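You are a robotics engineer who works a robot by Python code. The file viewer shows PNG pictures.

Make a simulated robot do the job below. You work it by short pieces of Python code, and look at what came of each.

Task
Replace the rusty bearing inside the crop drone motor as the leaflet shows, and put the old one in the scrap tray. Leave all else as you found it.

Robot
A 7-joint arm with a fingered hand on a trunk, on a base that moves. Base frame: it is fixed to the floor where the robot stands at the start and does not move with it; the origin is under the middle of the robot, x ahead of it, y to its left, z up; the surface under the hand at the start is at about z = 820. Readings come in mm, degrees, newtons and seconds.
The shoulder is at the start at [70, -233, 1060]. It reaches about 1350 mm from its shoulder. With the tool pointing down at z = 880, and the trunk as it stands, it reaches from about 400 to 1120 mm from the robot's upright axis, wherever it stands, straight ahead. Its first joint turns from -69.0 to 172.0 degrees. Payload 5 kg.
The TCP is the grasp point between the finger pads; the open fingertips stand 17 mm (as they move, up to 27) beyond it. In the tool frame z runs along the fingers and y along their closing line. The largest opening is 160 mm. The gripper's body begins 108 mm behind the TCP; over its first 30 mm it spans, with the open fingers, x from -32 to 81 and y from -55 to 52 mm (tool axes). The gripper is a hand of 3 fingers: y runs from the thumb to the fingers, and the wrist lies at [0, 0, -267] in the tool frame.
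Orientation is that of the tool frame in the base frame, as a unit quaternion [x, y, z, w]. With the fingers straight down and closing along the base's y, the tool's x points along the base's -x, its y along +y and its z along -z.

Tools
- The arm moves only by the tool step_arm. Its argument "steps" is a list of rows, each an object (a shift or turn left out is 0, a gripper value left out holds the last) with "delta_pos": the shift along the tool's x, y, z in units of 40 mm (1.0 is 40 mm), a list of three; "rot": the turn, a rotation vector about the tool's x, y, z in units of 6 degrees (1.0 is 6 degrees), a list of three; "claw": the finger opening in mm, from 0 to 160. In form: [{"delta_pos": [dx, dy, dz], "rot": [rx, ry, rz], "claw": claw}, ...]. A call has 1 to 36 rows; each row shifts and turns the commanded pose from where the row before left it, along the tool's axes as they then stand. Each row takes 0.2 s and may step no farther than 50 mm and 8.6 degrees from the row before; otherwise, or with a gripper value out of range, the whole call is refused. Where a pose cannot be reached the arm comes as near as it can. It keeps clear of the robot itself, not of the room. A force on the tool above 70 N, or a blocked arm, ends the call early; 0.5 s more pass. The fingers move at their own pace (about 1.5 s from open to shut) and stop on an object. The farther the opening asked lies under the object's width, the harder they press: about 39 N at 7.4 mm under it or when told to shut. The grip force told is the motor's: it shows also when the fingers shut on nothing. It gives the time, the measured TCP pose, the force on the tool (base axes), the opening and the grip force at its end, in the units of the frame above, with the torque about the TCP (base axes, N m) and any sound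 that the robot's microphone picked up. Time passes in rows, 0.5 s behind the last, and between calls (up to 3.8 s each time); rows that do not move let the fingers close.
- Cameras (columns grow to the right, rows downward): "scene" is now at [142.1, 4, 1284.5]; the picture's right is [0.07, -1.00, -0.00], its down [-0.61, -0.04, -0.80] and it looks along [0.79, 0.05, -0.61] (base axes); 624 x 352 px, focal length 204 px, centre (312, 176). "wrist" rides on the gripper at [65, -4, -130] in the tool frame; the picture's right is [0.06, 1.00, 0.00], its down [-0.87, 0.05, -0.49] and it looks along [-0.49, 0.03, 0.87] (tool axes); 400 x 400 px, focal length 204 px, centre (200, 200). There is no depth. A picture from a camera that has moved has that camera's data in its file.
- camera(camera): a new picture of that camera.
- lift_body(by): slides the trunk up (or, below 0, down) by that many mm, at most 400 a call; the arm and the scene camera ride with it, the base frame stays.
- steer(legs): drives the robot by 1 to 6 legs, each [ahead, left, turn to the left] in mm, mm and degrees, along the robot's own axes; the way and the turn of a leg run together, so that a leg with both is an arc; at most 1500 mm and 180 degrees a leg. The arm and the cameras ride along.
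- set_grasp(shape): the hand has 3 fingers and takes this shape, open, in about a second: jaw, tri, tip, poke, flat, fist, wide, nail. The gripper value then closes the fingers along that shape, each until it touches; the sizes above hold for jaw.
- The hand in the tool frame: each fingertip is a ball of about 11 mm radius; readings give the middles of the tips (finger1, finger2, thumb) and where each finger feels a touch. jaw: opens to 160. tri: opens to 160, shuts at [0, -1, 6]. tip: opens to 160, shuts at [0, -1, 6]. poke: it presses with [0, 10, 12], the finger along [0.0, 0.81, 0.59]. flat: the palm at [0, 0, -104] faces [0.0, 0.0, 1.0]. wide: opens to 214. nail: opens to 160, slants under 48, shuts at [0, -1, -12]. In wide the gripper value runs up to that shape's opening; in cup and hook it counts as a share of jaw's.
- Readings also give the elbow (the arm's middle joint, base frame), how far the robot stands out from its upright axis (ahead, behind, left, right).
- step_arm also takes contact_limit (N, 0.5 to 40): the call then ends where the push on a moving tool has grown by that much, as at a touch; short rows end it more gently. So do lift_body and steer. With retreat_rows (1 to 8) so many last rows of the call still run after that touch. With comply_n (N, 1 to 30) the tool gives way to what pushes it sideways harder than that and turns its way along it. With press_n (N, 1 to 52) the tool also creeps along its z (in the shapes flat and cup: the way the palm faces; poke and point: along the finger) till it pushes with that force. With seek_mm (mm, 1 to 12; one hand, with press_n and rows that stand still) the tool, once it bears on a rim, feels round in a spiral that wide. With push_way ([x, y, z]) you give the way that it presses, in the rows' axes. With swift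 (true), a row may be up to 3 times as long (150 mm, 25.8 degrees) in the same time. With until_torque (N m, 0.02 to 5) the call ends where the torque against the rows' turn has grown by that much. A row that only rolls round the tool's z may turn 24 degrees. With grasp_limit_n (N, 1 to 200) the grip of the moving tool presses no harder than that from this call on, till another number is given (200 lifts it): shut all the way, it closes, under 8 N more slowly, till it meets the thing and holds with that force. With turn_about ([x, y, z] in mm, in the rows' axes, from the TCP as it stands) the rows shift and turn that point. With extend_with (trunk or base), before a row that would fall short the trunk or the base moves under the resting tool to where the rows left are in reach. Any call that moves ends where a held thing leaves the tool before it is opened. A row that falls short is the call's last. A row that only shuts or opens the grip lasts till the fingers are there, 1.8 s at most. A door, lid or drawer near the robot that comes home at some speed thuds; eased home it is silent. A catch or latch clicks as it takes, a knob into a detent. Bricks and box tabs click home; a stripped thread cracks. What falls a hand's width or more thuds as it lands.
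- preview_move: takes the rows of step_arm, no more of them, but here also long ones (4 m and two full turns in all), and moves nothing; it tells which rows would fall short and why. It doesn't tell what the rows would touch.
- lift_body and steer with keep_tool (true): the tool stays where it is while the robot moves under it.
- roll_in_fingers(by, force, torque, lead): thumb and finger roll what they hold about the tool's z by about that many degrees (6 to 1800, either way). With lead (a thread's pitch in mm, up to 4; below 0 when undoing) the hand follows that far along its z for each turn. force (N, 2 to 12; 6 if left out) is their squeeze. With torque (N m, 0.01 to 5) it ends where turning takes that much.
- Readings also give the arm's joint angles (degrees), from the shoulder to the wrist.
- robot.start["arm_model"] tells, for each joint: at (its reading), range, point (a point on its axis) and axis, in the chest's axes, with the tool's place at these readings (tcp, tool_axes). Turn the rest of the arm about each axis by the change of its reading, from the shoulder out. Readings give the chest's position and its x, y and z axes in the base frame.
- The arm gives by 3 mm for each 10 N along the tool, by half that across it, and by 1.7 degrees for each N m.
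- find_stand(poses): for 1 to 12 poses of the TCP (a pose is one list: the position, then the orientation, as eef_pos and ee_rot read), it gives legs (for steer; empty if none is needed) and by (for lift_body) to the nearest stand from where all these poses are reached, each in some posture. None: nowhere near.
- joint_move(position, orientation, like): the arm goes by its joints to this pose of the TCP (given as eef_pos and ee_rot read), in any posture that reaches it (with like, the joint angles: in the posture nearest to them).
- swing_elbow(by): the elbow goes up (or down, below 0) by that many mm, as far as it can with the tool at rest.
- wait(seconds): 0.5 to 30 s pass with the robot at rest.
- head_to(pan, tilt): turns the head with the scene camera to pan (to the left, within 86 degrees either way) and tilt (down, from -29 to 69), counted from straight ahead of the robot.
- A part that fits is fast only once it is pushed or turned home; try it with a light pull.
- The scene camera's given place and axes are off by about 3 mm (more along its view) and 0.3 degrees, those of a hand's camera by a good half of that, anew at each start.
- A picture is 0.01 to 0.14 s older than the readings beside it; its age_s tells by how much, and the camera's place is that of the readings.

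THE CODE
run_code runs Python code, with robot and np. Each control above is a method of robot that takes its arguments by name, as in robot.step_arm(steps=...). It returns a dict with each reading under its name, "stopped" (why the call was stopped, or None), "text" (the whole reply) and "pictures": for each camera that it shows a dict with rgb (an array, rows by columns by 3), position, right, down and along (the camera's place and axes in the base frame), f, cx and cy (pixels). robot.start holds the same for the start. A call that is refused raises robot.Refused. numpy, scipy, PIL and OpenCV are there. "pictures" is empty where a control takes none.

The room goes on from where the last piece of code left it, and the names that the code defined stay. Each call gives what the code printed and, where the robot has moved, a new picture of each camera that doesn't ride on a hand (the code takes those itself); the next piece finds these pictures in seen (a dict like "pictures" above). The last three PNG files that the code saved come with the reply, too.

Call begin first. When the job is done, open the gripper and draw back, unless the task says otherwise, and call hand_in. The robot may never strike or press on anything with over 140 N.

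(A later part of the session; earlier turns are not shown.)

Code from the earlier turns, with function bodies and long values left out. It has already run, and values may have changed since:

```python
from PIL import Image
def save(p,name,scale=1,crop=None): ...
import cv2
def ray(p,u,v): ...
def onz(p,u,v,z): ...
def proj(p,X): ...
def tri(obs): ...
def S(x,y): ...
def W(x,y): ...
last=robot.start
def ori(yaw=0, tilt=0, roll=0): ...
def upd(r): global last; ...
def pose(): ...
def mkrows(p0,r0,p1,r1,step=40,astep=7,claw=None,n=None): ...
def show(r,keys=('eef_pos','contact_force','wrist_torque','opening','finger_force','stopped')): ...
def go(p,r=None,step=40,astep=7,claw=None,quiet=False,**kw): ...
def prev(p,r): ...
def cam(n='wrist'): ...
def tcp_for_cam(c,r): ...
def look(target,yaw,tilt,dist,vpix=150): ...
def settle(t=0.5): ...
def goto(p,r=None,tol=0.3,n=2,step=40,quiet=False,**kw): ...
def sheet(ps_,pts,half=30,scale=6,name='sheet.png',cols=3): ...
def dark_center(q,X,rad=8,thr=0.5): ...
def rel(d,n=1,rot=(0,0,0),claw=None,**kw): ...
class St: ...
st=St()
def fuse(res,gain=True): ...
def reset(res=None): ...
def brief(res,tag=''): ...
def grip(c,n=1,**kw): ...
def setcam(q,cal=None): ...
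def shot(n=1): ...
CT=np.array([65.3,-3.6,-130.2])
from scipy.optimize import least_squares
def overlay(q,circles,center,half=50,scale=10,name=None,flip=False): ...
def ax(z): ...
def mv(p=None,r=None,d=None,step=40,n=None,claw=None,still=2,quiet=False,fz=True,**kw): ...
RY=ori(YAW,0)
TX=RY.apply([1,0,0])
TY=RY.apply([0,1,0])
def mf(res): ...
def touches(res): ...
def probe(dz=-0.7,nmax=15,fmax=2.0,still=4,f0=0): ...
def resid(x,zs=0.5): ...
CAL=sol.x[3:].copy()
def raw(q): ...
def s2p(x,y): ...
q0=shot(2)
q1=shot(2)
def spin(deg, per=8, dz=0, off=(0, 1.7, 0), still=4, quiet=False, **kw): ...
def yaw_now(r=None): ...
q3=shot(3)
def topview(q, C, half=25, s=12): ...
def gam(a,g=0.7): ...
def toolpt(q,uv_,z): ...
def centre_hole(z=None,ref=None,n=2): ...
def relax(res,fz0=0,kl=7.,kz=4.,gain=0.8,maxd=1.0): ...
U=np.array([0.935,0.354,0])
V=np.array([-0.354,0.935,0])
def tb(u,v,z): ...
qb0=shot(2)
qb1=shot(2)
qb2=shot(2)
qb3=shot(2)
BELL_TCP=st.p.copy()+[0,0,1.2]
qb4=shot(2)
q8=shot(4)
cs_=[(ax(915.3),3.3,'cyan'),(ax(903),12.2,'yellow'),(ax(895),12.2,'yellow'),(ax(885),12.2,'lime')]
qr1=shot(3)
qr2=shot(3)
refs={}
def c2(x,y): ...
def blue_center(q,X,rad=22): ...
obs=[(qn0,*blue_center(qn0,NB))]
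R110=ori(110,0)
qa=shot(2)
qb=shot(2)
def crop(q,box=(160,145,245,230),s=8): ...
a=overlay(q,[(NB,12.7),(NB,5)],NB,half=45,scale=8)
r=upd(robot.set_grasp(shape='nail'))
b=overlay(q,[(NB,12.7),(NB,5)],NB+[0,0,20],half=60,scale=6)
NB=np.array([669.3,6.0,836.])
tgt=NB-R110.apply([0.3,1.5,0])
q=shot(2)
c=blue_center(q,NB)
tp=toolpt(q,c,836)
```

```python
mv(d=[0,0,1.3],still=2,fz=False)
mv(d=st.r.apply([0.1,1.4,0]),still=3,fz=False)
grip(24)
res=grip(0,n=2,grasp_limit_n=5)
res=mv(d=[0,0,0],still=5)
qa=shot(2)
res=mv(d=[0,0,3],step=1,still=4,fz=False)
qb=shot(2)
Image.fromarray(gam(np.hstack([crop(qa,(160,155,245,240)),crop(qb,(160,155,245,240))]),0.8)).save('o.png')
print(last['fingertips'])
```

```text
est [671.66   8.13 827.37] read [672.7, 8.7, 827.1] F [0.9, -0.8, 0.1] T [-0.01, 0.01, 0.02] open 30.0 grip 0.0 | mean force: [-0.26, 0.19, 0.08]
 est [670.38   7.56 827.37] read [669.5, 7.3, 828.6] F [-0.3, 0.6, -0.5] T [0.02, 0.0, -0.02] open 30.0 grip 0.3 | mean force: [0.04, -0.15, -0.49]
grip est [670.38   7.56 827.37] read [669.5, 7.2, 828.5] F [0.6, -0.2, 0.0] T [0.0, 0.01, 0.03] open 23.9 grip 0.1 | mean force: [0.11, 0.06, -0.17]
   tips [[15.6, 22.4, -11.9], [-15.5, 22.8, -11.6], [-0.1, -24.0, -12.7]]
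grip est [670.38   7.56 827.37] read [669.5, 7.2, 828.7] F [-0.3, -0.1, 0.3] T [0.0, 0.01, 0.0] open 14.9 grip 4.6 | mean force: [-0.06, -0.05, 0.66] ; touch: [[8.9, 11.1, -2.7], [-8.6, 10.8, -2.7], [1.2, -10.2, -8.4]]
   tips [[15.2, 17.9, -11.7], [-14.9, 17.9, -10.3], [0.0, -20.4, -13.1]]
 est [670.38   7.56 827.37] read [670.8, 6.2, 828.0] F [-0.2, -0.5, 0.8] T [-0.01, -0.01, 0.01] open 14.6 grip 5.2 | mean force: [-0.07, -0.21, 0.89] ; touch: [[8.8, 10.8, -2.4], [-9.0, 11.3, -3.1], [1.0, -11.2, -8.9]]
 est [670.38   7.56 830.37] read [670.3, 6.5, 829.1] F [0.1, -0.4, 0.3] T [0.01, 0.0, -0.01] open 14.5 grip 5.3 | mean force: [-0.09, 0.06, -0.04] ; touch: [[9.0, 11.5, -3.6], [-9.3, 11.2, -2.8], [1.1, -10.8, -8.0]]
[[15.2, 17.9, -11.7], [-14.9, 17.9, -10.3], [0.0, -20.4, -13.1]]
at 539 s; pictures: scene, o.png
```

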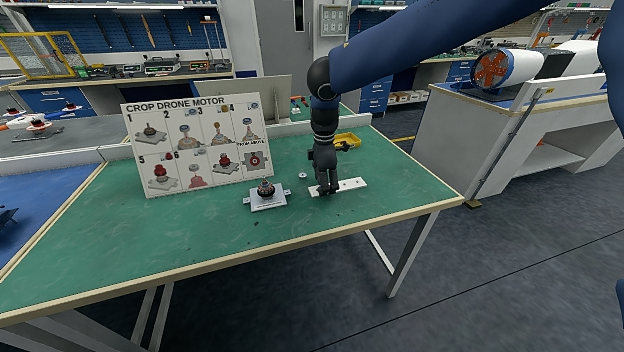

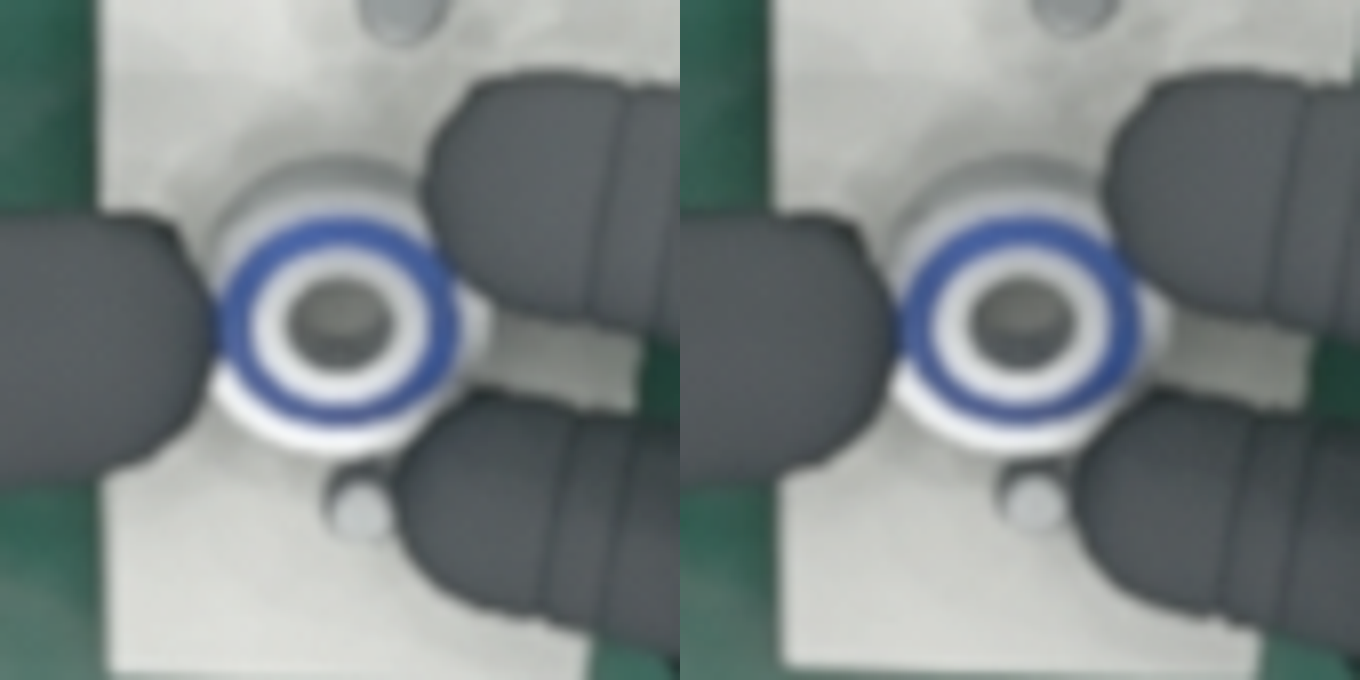

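```python
res=mv(d=[0,0,7],step=2,still=4,fz=False)
qa=shot(2)
res=mv(d=[0,0,25],step=5,still=6)
qb=shot(3)
Image.fromarray(gam(np.hstack([crop(qa,(160,155,245,240)),crop(qb,(160,155,245,240))]),0.8)).save('o.png')
print(last['fingertips'])
```

```text
est [670.38   7.56 837.37] read [670.3, 8.1, 835.4] F [-0.6, -0.4, -0.2] T [0.0, 0.0, -0.01] open 14.0 grip 5.0 | mean force: [-0.07, -0.26, -0.31] ; touch: [[8.3, 10.3, -1.4], [-8.2, 9.8, -1.7], [1.0, -11.9, -6.9]]
 est [670.41   7.53 862.39] read [671.2, 6.8, 863.1] F [-0.3, -1.9, -1.4] T [0.02, -0.01, 0.0] open 14.0 grip 4.6 | mean force: [-0.2, -0.15, -0.28] ; touch: [[8.9, 10.5, -2.1], [-9.7, 10.4, -1.8], [1.5, -12.1, -7.5]]
[[14.8, 17.2, -10.9], [-15.0, 16.6, -10.7], [0.2, -21.0, -12.0]]
at 543 s; pictures: scene, o.png
```

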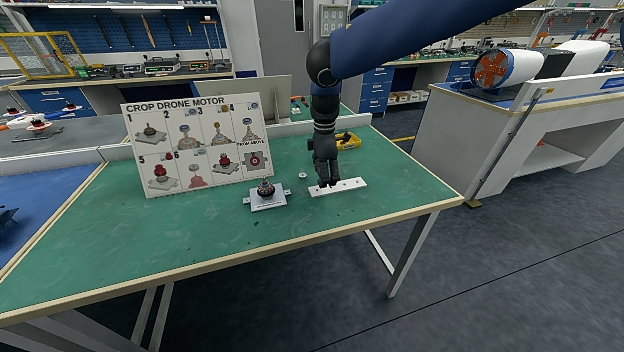

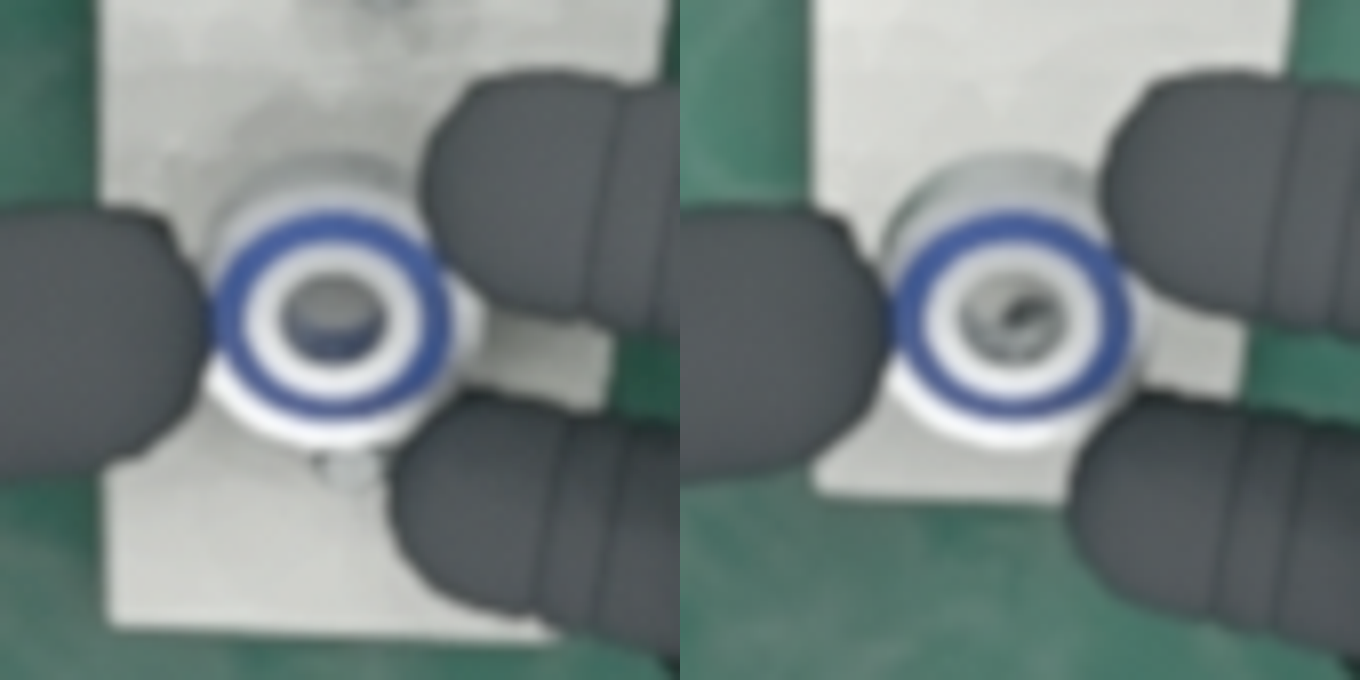

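```python
from scipy.ndimage import map_coordinates
def ring_edges(q,c,r0=4,r1=19,n=48):
    a=q['rgb'].astype(float); b=(a[...,2]-a[...,0])/(a.sum(2)+1); g=a[...,0]
    pts=[]
    for t in np.linspace(0,2*np.pi,n,endpoint=False):
        rr=np.arange(r0,r1,0.1); x=c[0]+rr*np.cos(t)-.5;y=c[1]+rr*np.sin(t)-.5
        pb=map_coordinates(b,[y,x],order=3); pg=map_coordinates(g,[y,x],order=3)
        k=np.argmax(pb); j=k-np.argmax(pg[max(0,k-45):k+1][::-1]); h=(pg[j]+pg[k])/2
        i=j+np.argmax(pg[j:k+1]<h)
        pts.append((x[i]+.5,y[i]+.5))
    return np.array(pts)
def fit_ring(q,pts,z0,rad=None,tilt=False):
    # in tool frame
    rays=np.array([q['R'].inv().apply(ray(q,*p)[1]) for p in pts]); o=CT+CAL[:3]
    def f(x):
        z=z0 if rad is None else x[2]; r=x[2] if rad is None else rad
        n=np.array([x[3],x[4],1.]) if tilt else np.array([0,0,1.]); C=np.array([x[0],x[1],z])
        P=o+rays*(((C-o)@n)/(rays@n))[:,None]
        return np.linalg.norm(P-C,axis=1)-r
    x0=[0,0,7 if rad is None else z0]+([0,0] if tilt else [])
    s=least_squares(f,x0,loss='soft_l1',f_scale=0.1); return s.x,np.std(f(s.x))
for o in obs:
    q=o[0]; print(fit_ring(q,ring_edges(q,o[1:],r0=3,r1=15),q['tcp'][2]-836))
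mv([st.p[0],st.p[1],965],step=20,quiet=True)
mv(r=RY,quiet=True)
mv(ax(962)-1.2*TY,RY,step=20,still=4)
qa=shot(4)
c=blue_center(qa,qa['tcp']+qa['R'].apply([0,1,-7.5])); pts=ring_edges(qa,c); print(c,fit_ring(qa,pts,-7.5))
overlay(qa,[(ax(915.5),3.3,'cyan'),(ax(885),12.5,'lime')],ax(935),half=45,scale=10,name='o.png')
```

```text
(array([ 0.37, -3.14,  7.6 ]), np.float64(0.0460051466898402))
(array([-0.66, -1.2 ,  7.59]), np.float64(0.04322741943634725))
(array([ 0.18, -1.32,  7.55]), np.float64(0.042390356671846145))
(array([ 0.83, -0.  ,  7.54]), np.float64(0.10815574760788636))
(array([-0.09, -0.23,  7.62]), np.float64(0.03860597291586843))
 est [619.19 186.02 962.04] read [619.1, 186.2, 962.6] F [0.1, -0.5, 0.1] T [0.03, 0.0, 0.0] open 13.8 grip 4.8 | mean force: [0.06, 0.15, -0.07] ; touch: [[8.5, 9.9, -1.8], [-8.8, 10.1, -1.7], [0.2, -11.9, -6.4]]
(200.6076968100673, 194.24422007609013) (array([-0.13,  0.99,  7.6 ]), np.float64(0.08102138831928991))
at 551 s; pictures: scene, o.png
```

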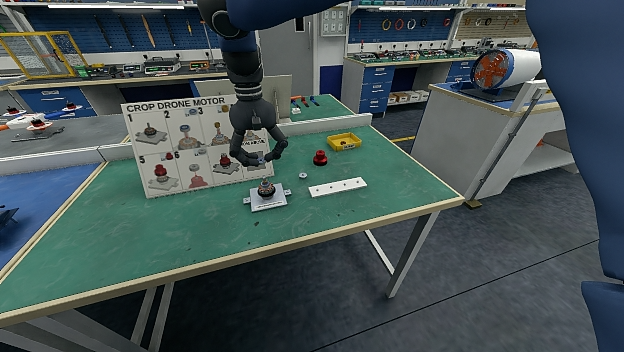

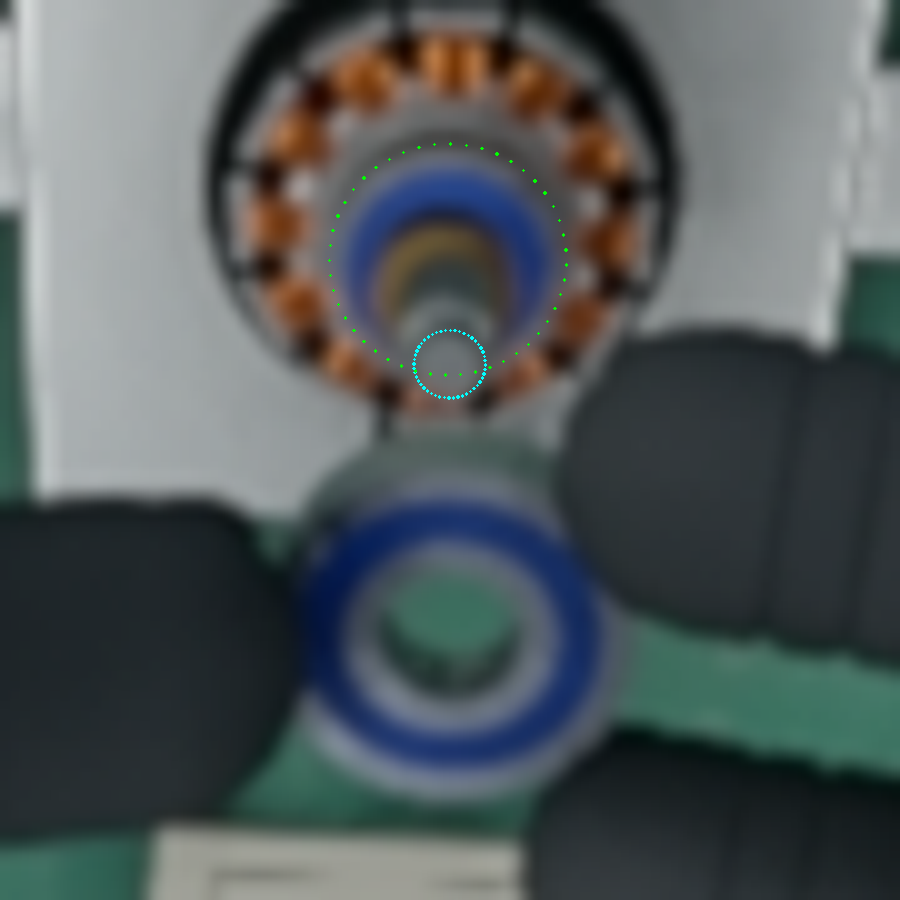

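```python
x,e=fit_ring(qa,pts,-7.5,rad=7.58,tilt=True); print(x,np.degrees(x[3:]),e)
tgt=ax(922)-RY.apply([-0.13,0.99+0.25,0])
mv(tgt,RY,step=8,still=4,fz=False)
qb=shot(3)
a=overlay(qb,[(ax(885),10.5,'lime'),(ax(872),24,'cyan')],ax(900),half=45,scale=7)
b=overlay(refs[924],[(ax(885),10.5,'lime'),(ax(872),24,'cyan')],ax(900),half=45,scale=7)
Image.fromarray(gam(np.hstack([a,b]),0.8)).save('o.png')
def stator_shift(qA,qB,z=872):
    # where the stator appears in qB relative to qA (mm, base), from the near half of the windings
    A=topview(qA,ax(z),30,5).astype(np.float32);B=topview(qB,ax(z),30,5).astype(np.float32)
    fa=A[...,0]-A[...,2];fb=B[...,0]-B[...,2]
    g=(np.arange(300)+.5)/5-30; X=-g[:,None]+0*g[None,:];Y=-g[None,:]+0*g[:,None]
    rr=np.hypot(X,Y); uu=X*U[0]+Y*U[1]; vv=X*V[0]+Y*V[1]
    m=((rr>14)&(rr<25)&(uu<-6)&(vv<10)).astype(np.uint8)
    w=np.eye(2,3,dtype=np.float32)
    cc,w=cv2.findTransformECC(fb,fa,w,cv2.MOTION_TRANSLATION,(3,100,1e-5),m,3)
    return np.array([w[1,2],w[0,2]])/5,cc
for k,q in list(refs.items())+[('qr1',qr1),('qr2',qr2),('qa',qa),('qb',qb)]:
    print(k,stator_shift(qa,q))
```

```text
[-0.43  1.   -6.92 -0.03  0.04] [-1.55  2.44] 0.04080840532617331
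 est [619.08 185.92 922.  ] read [620.3, 185.5, 921.4] F [-0.7, 0.8, -0.2] T [0.03, 0.01, -0.03] open 13.8 grip 4.8 | mean force: [0.11, -0.11, -0.13] ; touch: [[8.6, 9.4, -1.7], [-8.7, 9.6, -2.3], [1.0, -10.9, -6.4]]
918 (array([-0.34, -0.21], dtype=float32), 0.9740809476408743)
924 (array([-0.86, -0.07], dtype=float32), 0.9867056509247843)
929 (array([-0.7 ,  0.07], dtype=float32), 0.9893561063120617)
970 (array([0.86, 0.2 ], dtype=float32), 0.9937852372696877)
qr1 (array([-0.74, -0.76], dtype=float32), 0.9666586275970674)
qr2 (array([-0.7 , -0.29], dtype=float32), 0.9635053637847608)
qa (array([-0., -0.], dtype=float32), 1.000000065357992)
qb (array([-0.19,  0.57], dtype=float32), 0.9845509044798718)
at 553 s; pictures: scene, o.png
```

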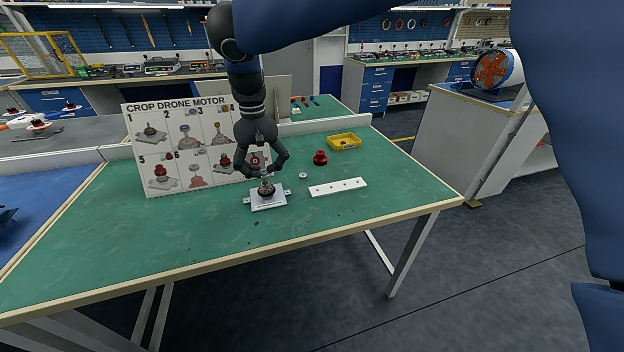

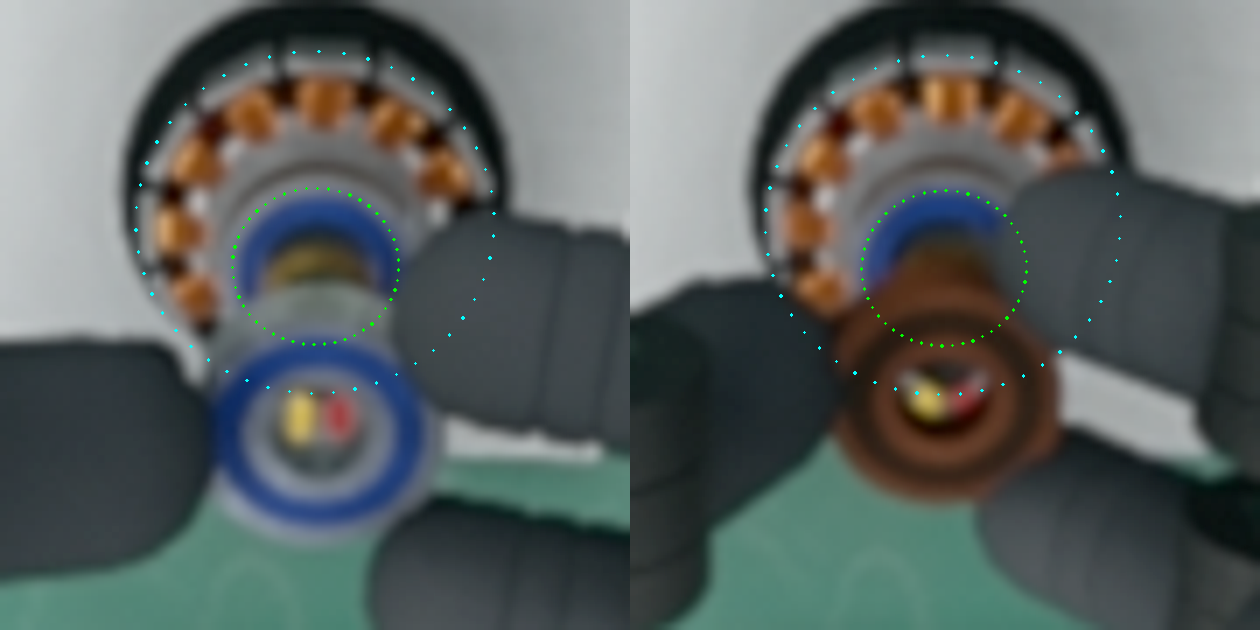

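```python
def insert(zend,dz=-1.0,fmax=1.5,still=3,f0=0,lat=1.0):
    while st.p[2]>zend+0.05:
        res=mv(d=[0,0,max(dz,zend-st.p[2])],still=still,quiet=True,fz=False); f=mf(res)
        print(np.round(st.p,1),res['eef_pos'],f,res['opening'],res.get('touch'),[l for l in res['text'].split('\n') if 'sound' in l])
        if f[2]-f0>fmax or res['stopped']: return res
        if np.hypot(f[0],f[1])>lat:
            mv(d=np.clip(np.r_[f[:2],0]/7.,-.6,.6),still=0,quiet=True,fz=False)
    return res
res=insert(909)
qb=shot(3); Image.fromarray(gam(crop(qb,(160,145,245,230),9),0.8)).save('o.png')
```

```text
[619.1 185.9 921. ] [618.6, 185.2, 919.7] [ 0.25  0.18 -0.23] 13.8 [[9.2, 10.4, -1.6], [-8.6, 9.6, -1.4], [1.0, -11.8, -7.3]] []
[619.1 185.9 920. ] [619.8, 185.4, 919.1] [-0.24 -0.17 -0.23] 13.8 [[9.2, 9.3, -1.7], [-9.1, 10.3, -2.0], [1.2, -11.5, -6.4]] []
[619.1 185.9 919. ] [620.7, 186.9, 917.5] [-0.11  0.15 -0.44] 13.8 [[8.8, 10.1, -1.6], [-8.9, 9.7, -2.0], [1.1, -12.2, -7.3]] []
[619.1 185.9 918. ] [619.9, 186.1, 916.5] [-0.11  0.   -0.31] 13.8 [[8.8, 11.0, -2.4], [-9.1, 9.4, -1.6], [1.0, -12.0, -7.2]] []
[619.1 185.9 917. ] [618.6, 185.5, 915.5] [-0.27  0.01 -0.15] 13.8 [[9.4, 9.6, -2.0], [-9.1, 10.5, -1.8], [0.4, -11.4, -6.5]] []
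[619.1 185.9 916. ] [619.5, 186.2, 914.4] [-0.32 -0.41 -0.1 ] 13.8 [[9.0, 9.8, -1.4], [-9.1, 9.8, -2.7], [0.5, -11.4, -7.3]] []
[619.1 185.9 915. ] [620.2, 185.1, 912.7] [-0.02 -0.19 -0.3 ] 14.2 [[9.0, 10.3, -1.8], [-8.7, 10.6, -2.8], [-0.5, -11.1, -8.4]] []
[619.1 185.9 914. ] [620.2, 186.5, 911.9] [-0.08 -0.11 -0.05] 14.2 [[9.2, 10.4, -2.2], [-9.2, 10.9, -2.8], [0.5, -10.7, -8.3]] []
[619.1 185.9 913. ] [620.3, 186.0, 911.7] [-0.32 -0.32 -0.13] 14.1 [[9.0, 9.6, -2.4], [-9.1, 11.3, -2.2], [-0.5, -11.7, -8.2]] []
[619.1 185.9 912. ] [620.0, 187.8, 911.7] [ 0.08 -0.02 -0.14] 14.1 [[9.5, 10.2, -2.4], [-8.6, 10.0, -2.4], [0.4, -12.0, -7.6]] []
[619.1 185.9 911. ] [619.5, 184.0, 909.6] [-0.21 -0.36  0.01] 14.1 [[9.3, 10.0, -1.8], [-9.9, 9.9, -3.1], [-0.3, -12.4, -8.2]] []
[619.1 185.9 910. ] [621.2, 184.6, 909.7] [-0.29  0.04 -0.13] 14.1 [[9.8, 9.8, -1.8], [-9.4, 9.9, -2.2], [0.2, -11.9, -7.7]] []
[619.1 185.9 909. ] [619.0, 185.6, 907.9] [-0.12  0.21 -0.28] 14.1 [[8.9, 10.5, -2.4], [-9.0, 9.1, -3.6], [0.3, -11.6, -8.2]] []
at 565 s; pictures: scene, o.png
```

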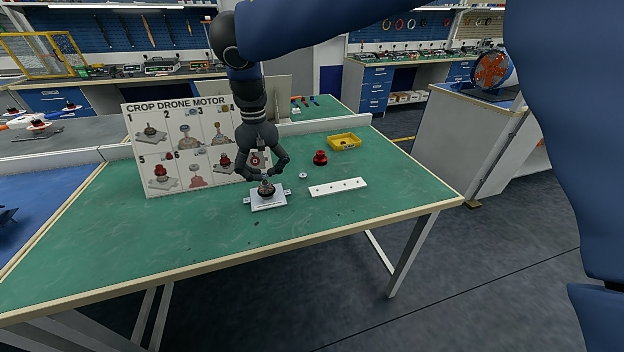

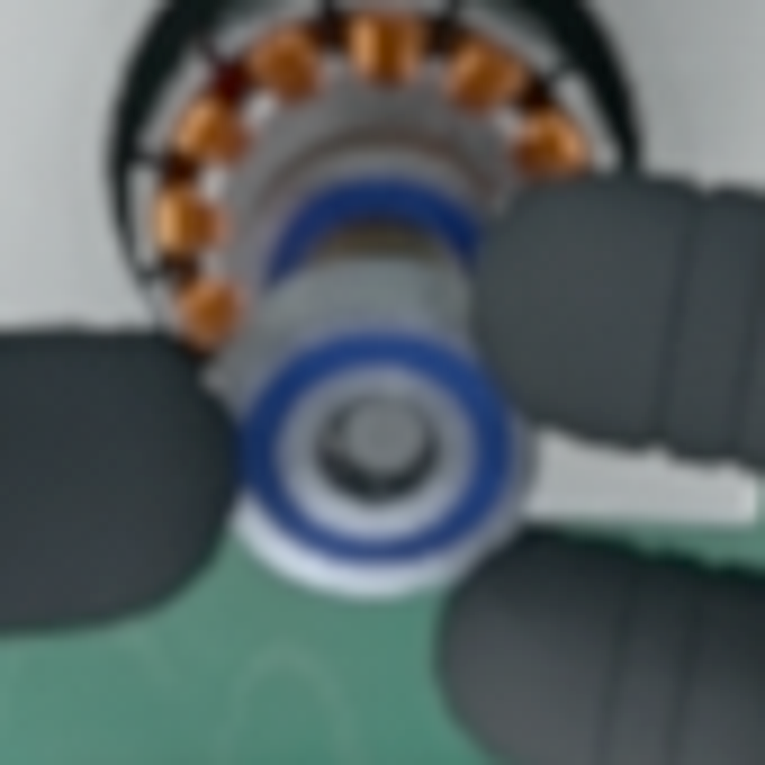

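```python
mv(d=0.4*TX+0.3*TY,still=2,fz=False,quiet=True)
res=insert(893,fmax=1.5,lat=0.8)
qb=shot(3); Image.fromarray(gam(crop(qb,(160,145,245,230),9),0.8)).save('o.png')
```

```text
[618.6 186.1 908. ] [620.4, 185.6, 907.0] [-0.22 -0.16 -0.4 ] 14.2 [[9.9, 9.8, -1.6], [-9.4, 10.1, -3.1], [1.0, -12.1, -8.1]] []
[618.6 186.1 907. ] [619.0, 186.9, 905.2] [ 0.   -0.95 -0.01] 14.8 [[8.0, 10.7, -1.7], [-8.5, 9.7, -1.6], [0.6, -12.1, -8.2]] []
[618.6 185.9 906. ] [618.8, 185.9, 904.6] [ 0.16 -0.2  -0.18] 14.2 [[9.2, 9.7, -1.6], [-9.0, 10.1, -1.8], [1.2, -12.2, -7.7]] []
[618.6 185.9 905. ] [620.8, 185.1, 904.0] [-0.01  0.86 -0.23] 14.2 [[9.4, 10.2, -1.9], [-8.7, 9.5, -1.7], [0.8, -12.1, -7.7]] []
[618.6 186.1 904. ] [618.4, 186.6, 904.7] [ 0.25 -0.8  -0.09] 14.1 [[8.7, 10.0, -2.1], [-9.0, 9.7, -1.4], [0.1, -11.8, -7.5]] []
[618.6 185.9 903. ] [619.3, 186.5, 901.8] [-2.6  -0.64  0.1 ] 14.0 [[9.2, 9.2, -1.6], [-9.2, 9.1, -1.2], [1.9, -11.8, -2.9]] []
[618.3 185.9 902. ] [620.0, 186.6, 899.9] [-0.21  0.64 -0.13] 14.3 [[8.9, 10.7, -1.3], [-9.0, 10.6, -1.7], [1.2, -11.8, -3.1]] []
[618.3 185.9 901. ] [618.5, 188.1, 899.9] [-0.05  0.92  0.2 ] 14.4 [[8.6, 9.6, -1.5], [-9.4, 9.6, -1.8], [1.5, -12.1, -2.6]] []
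[618.3 186.  900. ] [619.1, 186.4, 898.5] [-0.32  1.47  0.35] 14.5 [[8.5, 9.8, -2.0], [-9.2, 10.5, -1.5], [0.8, -12.4, -3.9]] []
[618.2 186.2 899. ] [620.0, 186.6, 897.8] [ 0.1   0.53 -0.02] 14.4 [[9.1, 10.1, -1.1], [-9.0, 10.1, -2.8], [0.5, -12.7, -3.5]] []
[618.2 186.2 898. ] [620.1, 185.1, 896.2] [0.18 0.23 0.11] 14.4 [[8.9, 9.7, -1.6], [-9.0, 9.8, -2.3], [1.1, -12.7, -3.2]] []
[618.2 186.2 897. ] [618.3, 186.5, 896.3] [0.18 0.26 0.51] 14.4 [[9.4, 10.0, -2.5], [-8.7, 10.5, -1.7], [1.4, -11.4, -2.8]] []
[618.2 186.2 896. ] [618.7, 186.4, 895.0] [0.07 1.98 1.48] 15.0 [[9.2, 10.0, -2.6], [-9.1, 10.3, -1.7], [1.2, -12.0, -4.2]] []
[618.2 186.5 895. ] [619.3, 186.6, 895.6] [-1.11  0.19  4.75] 15.2 [[9.5, 9.7, -2.1], [-8.9, 10.7, -2.1], [0.8, -11.8, -4.5]] []
at 581 s; pictures: scene, o.png
```

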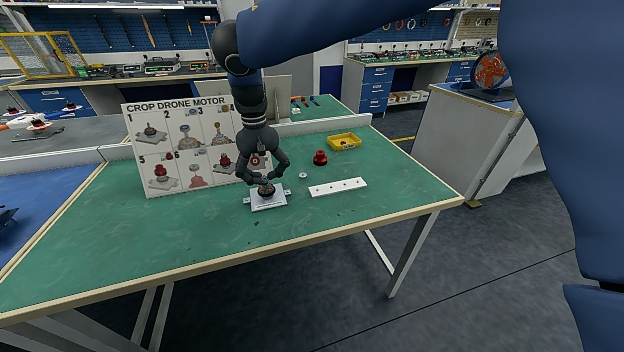

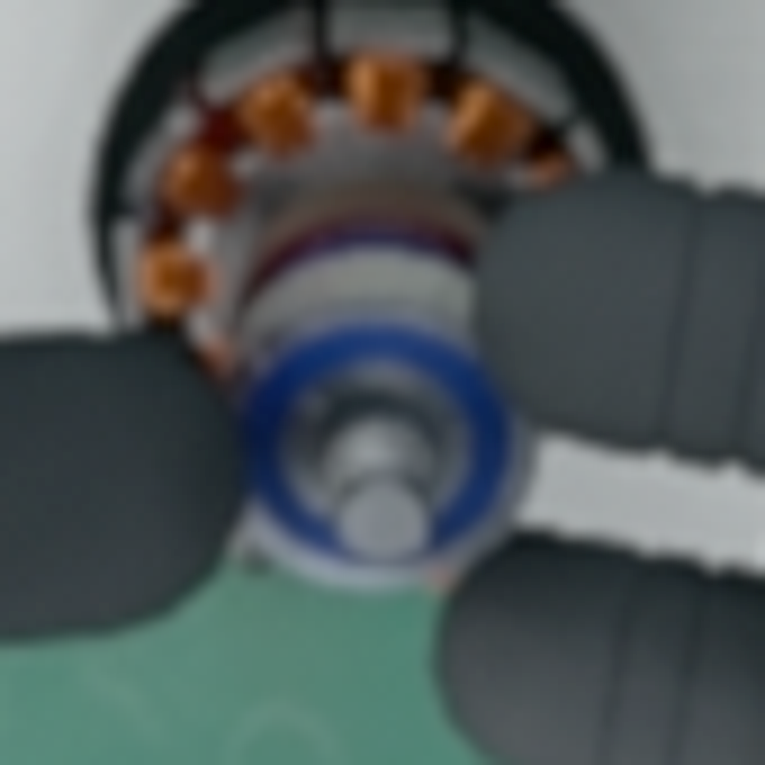

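```python
mv(d=[0,0,0.7],still=2,fz=False,quiet=True)
grip(36)
mv(d=[0,0,55],step=10,quiet=True)
upd(robot.set_grasp(shape='tip')); grip(100)
mv(ax(965)-2*TY,RY,quiet=True)
p,r=look(ax(890),20,55,150,150)
mv(p+[0,0,20],r,quiet=True); res=mv(p,r,still=4)
q10=shot(4)
Image.fromarray(gam(np.hstack([overlay(q,cs_,ax(892),half=38,scale=9,flip=True) for q in (q8,q10)]),0.8)).save('o.png')
```

```text
grip est [618.22 186.48 895.7 ] read [619.5, 187.4, 894.2] F [0.8, -0.1, -0.1] T [-0.02, -0.03, 0.04] open 33.8 grip 0.0 | mean force: [-0.02, 0.06, 0.8]
   tips [[14.6, 27.6, -11.8], [-14.7, 29.7, -12.5], [-0.3, -30.4, -13.3]]
grip est [618.33 186.57 950.61] read [619.6, 187.8, 949.4] F [-0.3, 0.1, -0.4] T [-0.01, 0.02, -0.03] open 99.1 grip 0.1 | mean force: [0.15, -0.18, 0.04]
   tips [[15.6, 60.2, 6.2], [-15.0, 59.6, 5.7], [0.4, -62.0, 4.9]]
 est [620.54 189.22 918.31] read [621.8, 188.9, 916.3] F [0.6, -0.7, 0.4] T [0.01, 0.01, 0.01] open 99.2 grip 0.1 | mean force: [0.19, -0.14, -0.13]
at 593 s; pictures: scene, o.png
```

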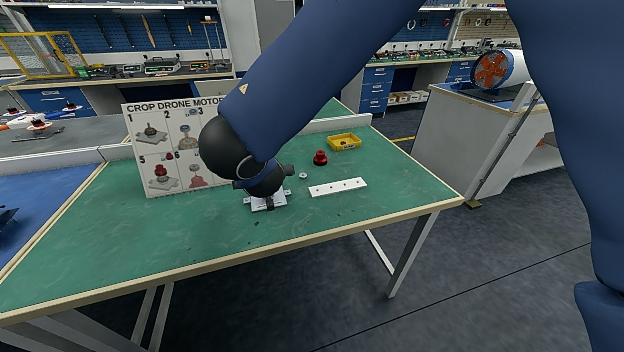

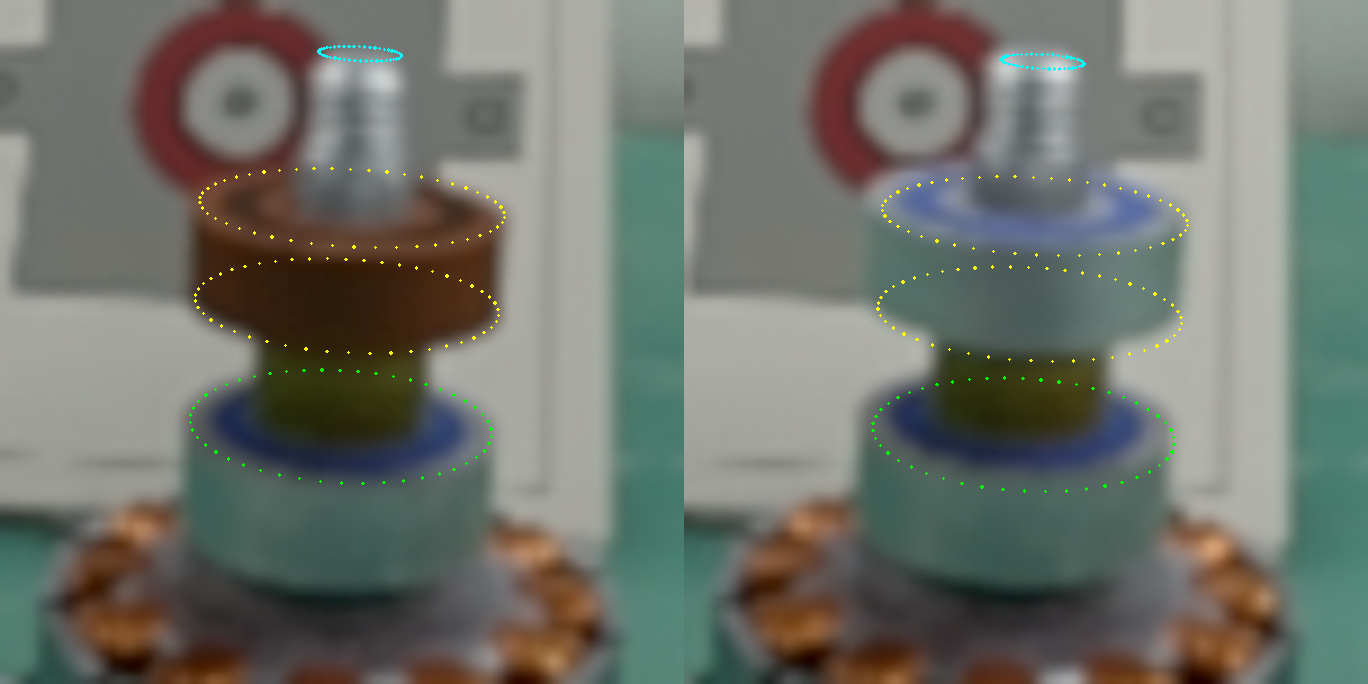

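```python
st.vp=0.5; st.vr=0.01
mv(p+[0,0,35],r,quiet=True)
mv(ax(975)-2*TY,RY,quiet=True)
grip(52)
mv([BELL_TCP[0],BELL_TCP[1],975],RY,quiet=True)
mv([BELL_TCP[0],BELL_TCP[1],915],RY,step=20,quiet=True)
mv([BELL_TCP[0],BELL_TCP[1],890],RY,step=10,still=3)
mv([BELL_TCP[0],BELL_TCP[1],863.3],RY,step=6,still=4)
q=shot(3)
def bell_hole(q,z):
    X=q['tcp']+q['R'].apply([0,1.5,0]); X[2]=z
    u,v=proj(q,X); a=q['rgb'].astype(float); red=(a[...,0]-a[...,1])
    yy,xx=np.mgrid[0:400,0:400]
    for it in range(4):
        m=(xx+.5-u)**2+(yy+.5-v)**2<12**2; hi=np.percentile(red[m],80)
        w=np.clip((0.65*hi-red)/(0.3*hi),0,1)*m
        u=(w*(xx+.5)).sum()/w.sum();v=(w*(yy+.5)).sum()/w.sum()
    return u,v
for qq,z in ((q,869),(qb4,869),(qb3,869),(qb2,qb2['tcp'][2]+5.7)):
    c=bell_hole(qq,z); print(np.round(c,2),toolpt(qq,c,z))
Image.fromarray(gam(np.hstack([crop(qq,(150,125,255,230),6) for qq in (q,qb4)]),0.8)).save('o.png')
```

```text
grip est [619.34 185.24 974.97] read [619.5, 185.5, 974.5] F [-0.4, -0.5, 0.0] T [0.03, -0.01, -0.05] open 51.1 grip 0.1 | mean force: [0.06, 0.12, -0.12]
   tips [[14.1, 36.3, 5.6], [-15.2, 35.7, 5.0], [0.5, -38.7, 4.4]]
 est [842.59  20.21 890.11] read [842.7, 20.6, 890.6] F [0.0, -0.5, 0.4] T [0.01, 0.04, 0.02] open 52.0 grip 0.2 | mean force: [0.08, 0.35, -0.28]
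 est [842.89  20.11 863.22] read [844.7, 20.0, 862.8] F [-0.2, 1.0, -0.9] T [0.0, 0.02, 0.03] open 52.0 grip 0.0 | mean force: [0.01, 0.37, -0.26]
[204.32 193.79] [ 0.07  3.23 -5.78]
[203.63 195.12] [-0.23  2.74 -7.25]
[203.65 194.39] [ 0.35  2.71 -7.25]
[204.08 192.13] [ 1.32  2.97 -5.69]
at 604 s; pictures: scene, o.png
```

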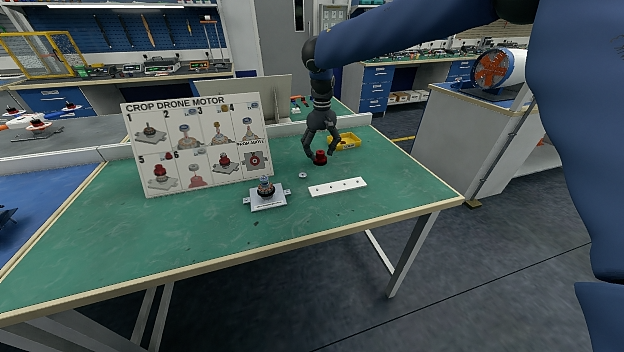

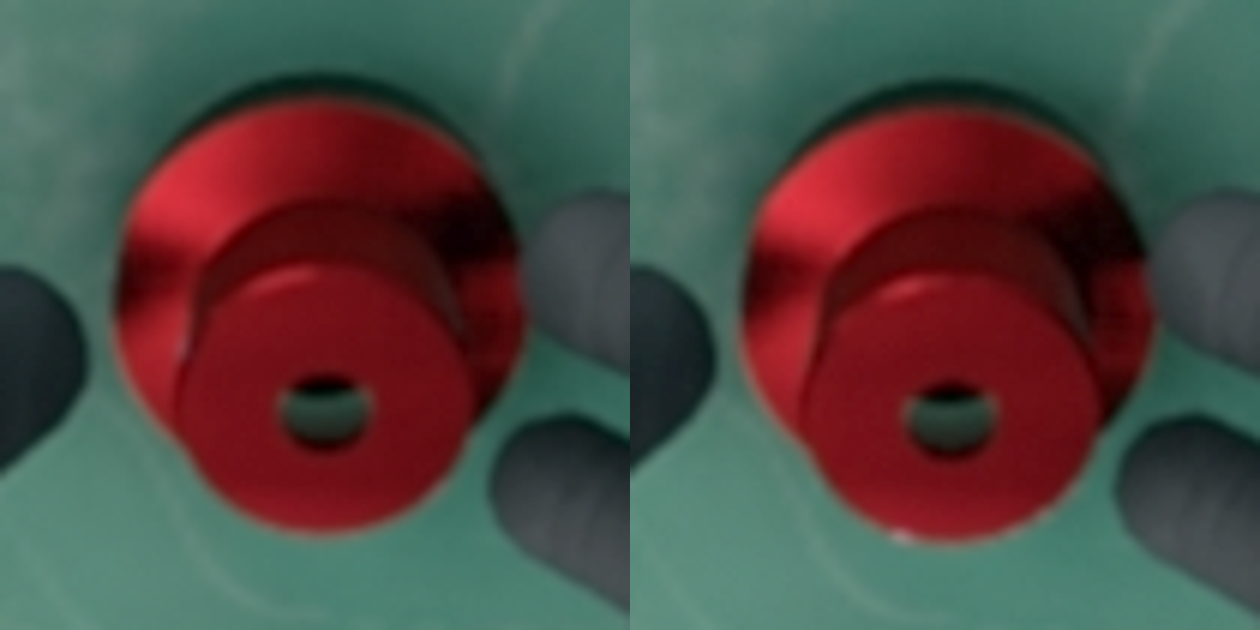

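```python
mv(d=0.6*TY-0.3*TX,still=3,fz=False,quiet=True)
res=grip(0,n=2,grasp_limit_n=15)
res=mv(d=[0,0,0],still=5)
qa=shot(2)
res=mv(d=[0,0,20],step=4,still=3)
mv([st.p[0],st.p[1],996],step=25,quiet=True)
mv(ax(996)-2.6*TY,RY,step=25,still=4)
mv(ax(975)-2.6*TY,RY,step=8,still=4)
qb=shot(3)
for qq in (qa,qb,qb2):
    z=qq['tcp'][2]+5.7;c=bell_hole(qq,z); print(np.round(c,2),toolpt(qq,c,z))
def red_outline(q):
    a=q['rgb'].astype(float); return (a[...,0]-a[...,1])/(a.sum(2)+30)
Image.fromarray(gam(np.hstack([crop(qq,(145,95,260,230),4) for qq in (qa,qb,qb2)]),0.8)).save('o.png')
```

```text
grip est [842.96  20.78 863.22] read [843.2, 21.1, 863.3] F [0.3, 0.1, 0.2] T [0.0, 0.0, 0.02] open 26.6 grip 10.4 | mean force: [0.06, 0.07, -0.12] ; touch: [[11.5, 17.2, 6.4], [-10.1, 15.9, 6.5], [-1.5, -14.8, 4.5]]
   tips [[14.7, 24.0, 6.5], [-15.1, 22.6, 7.0], [-0.2, -23.6, 3.4]]
 est [842.96  20.78 863.22] read [843.3, 21.1, 863.2] F [0.4, -0.1, -0.7] T [0.03, 0.0, -0.01] open 26.5 grip 10.1 | mean force: [-0.18, 0.24, -0.13] ; touch: [[11.9, 17.0, 6.1], [-9.7, 16.9, 5.6], [-1.1, -14.5, 4.9]]
 est [843.03  20.63 883.26] read [843.5, 19.7, 883.5] F [-0.2, 1.3, -1.4] T [0.02, 0.0, -0.01] open 26.4 grip 15.4 | mean force: [0.1, -0.32, -0.84] ; touch: [[12.1, 17.5, 6.3], [-11.7, 15.5, 5.2], [-1.0, -14.9, 4.5]]
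 est [619.84 184.71 996.12] read [620.9, 184.8, 996.9] F [0.1, 0.9, -1.8] T [-0.01, -0.02, 0.02] open 26.4 grip 15.2 | mean force: [-0.24, -0.09, -1.14] ; touch: [[11.5, 17.0, 5.8], [-11.7, 16.1, 6.6], [-1.3, -14.3, 4.1]]
 est [619.64 184.63 974.89] read [619.4, 184.2, 974.1] F [-0.2, 0.2, -0.6] T [0.05, 0.0, 0.01] open 26.4 grip 14.9 | mean force: [0.34, -0.01, -1.07] ; touch: [[12.4, 16.8, 5.6], [-10.4, 16.1, 5.9], [-1.0, -14.8, 4.7]]
[204.07 193.64] [ 0.14  3.05 -5.7 ]
[203.7  192.19] [ 1.26  2.71 -5.7 ]
[204.08 192.13] [ 1.32  2.97 -5.69]
at 617 s; pictures: scene, o.png
```

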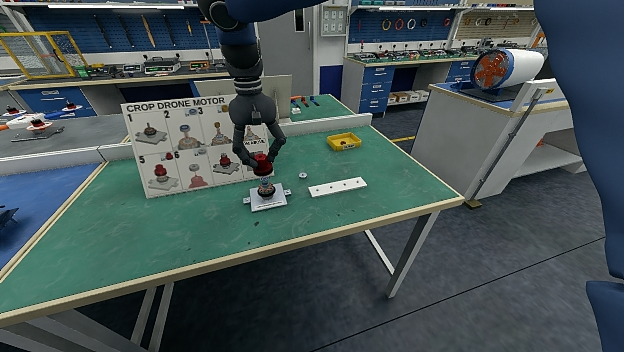

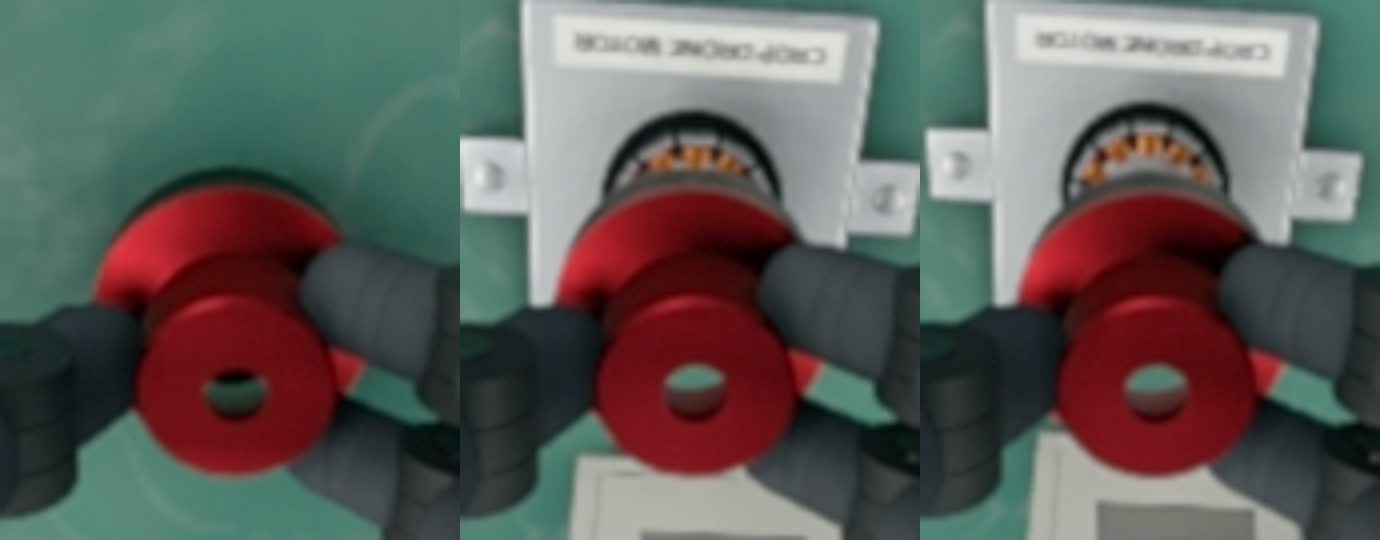

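```python
def label_shift(qA,qB,z=828):
    C=tb(-42,0,z); H=55;s=3
    A=topview(qA,C,H,s).astype(np.float32).mean(2);B=topview(qB,C,H,s).astype(np.float32).mean(2)
    hp=lambda a:(cv2.GaussianBlur(a,(0,0),2)-cv2.GaussianBlur(a,(0,0),8))
    g=(np.arange(2*H*s)+.5)/s-H; X=-g[:,None]+0*g[None,:];Y=-g[None,:]+0*g[:,None]
    uu=X*U[0]+Y*U[1]; vv=X*V[0]+Y*V[1]
    m=((abs(uu)<7)&(abs(vv)<42)).astype(np.uint8)
    w=np.eye(2,3,dtype=np.float32)
    cc,w=cv2.findTransformECC(hp(B),hp(A),w,cv2.MOTION_TRANSLATION,(3,100,1e-5),m,3)
    return np.array([w[1,2],w[0,2]])/s,round(cc,3)
res=mv(ax(936)-2.6*TY,RY,step=4,still=4,contact_limit=3)
qc=shot(3)
for k,qq in [('qb0',qb0),('qb2',qb2),('qb',qb),('qc',qc),('q0',q0),('q1',q1),('q3',q3),('qr1',qr1),('r918',refs[918])]:
    print(k,qq['tcp'],label_shift(qb1,qq))
print(qb1['tcp'])
Image.fromarray(np.hstack([topview(qq,tb(-42,0,828),55,5) for qq in (qb1,qc)])).save('o.png')
```

```text
est [619.76 184.68 935.92] read [620.5, 184.6, 935.3] F [-0.3, 0.0, -0.4] T [0.01, 0.05, 0.0] open 26.3 grip 14.5 | mean force: [-0.06, 0.07, -1.18] ; touch: [[12.2, 15.6, 6.2], [-11.6, 15.9, 5.5], [-0.8, -15.6, 4.4]]
qb0 [619.36 185.77 900.92] (array([-0.03, -0.19], dtype=float32), 0.996)
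qb2 [619.38 185.51 995.79] (array([0.15, 0.  ], dtype=float32), 0.973)
qb [619.64 184.63 974.89] (array([-0.78,  0.55], dtype=float32), 0.979)
qc [619.76 184.68 935.92] (array([-0.72, -0.13], dtype=float32), 0.988)
q0 [619.28 185.55 923.5 ] (array([-0.04, -0.99], dtype=float32), 0.979)
q1 [619.28 185.55 923.5 ] (array([-0.23, -0.55], dtype=float32), 0.98)
q3 [619.5  184.78 923.51] (array([0.76, 0.66], dtype=float32), 0.982)
qr1 [619.58 184.39 905.01] (array([ 0.21, -1.36], dtype=float32), 0.978)
r918 [619.63 184.46 918.  ] (array([ 0.42, -1.02], dtype=float32), 0.982)
[619.36 185.77 900.92]
at 620 s; pictures: scene, o.png
```

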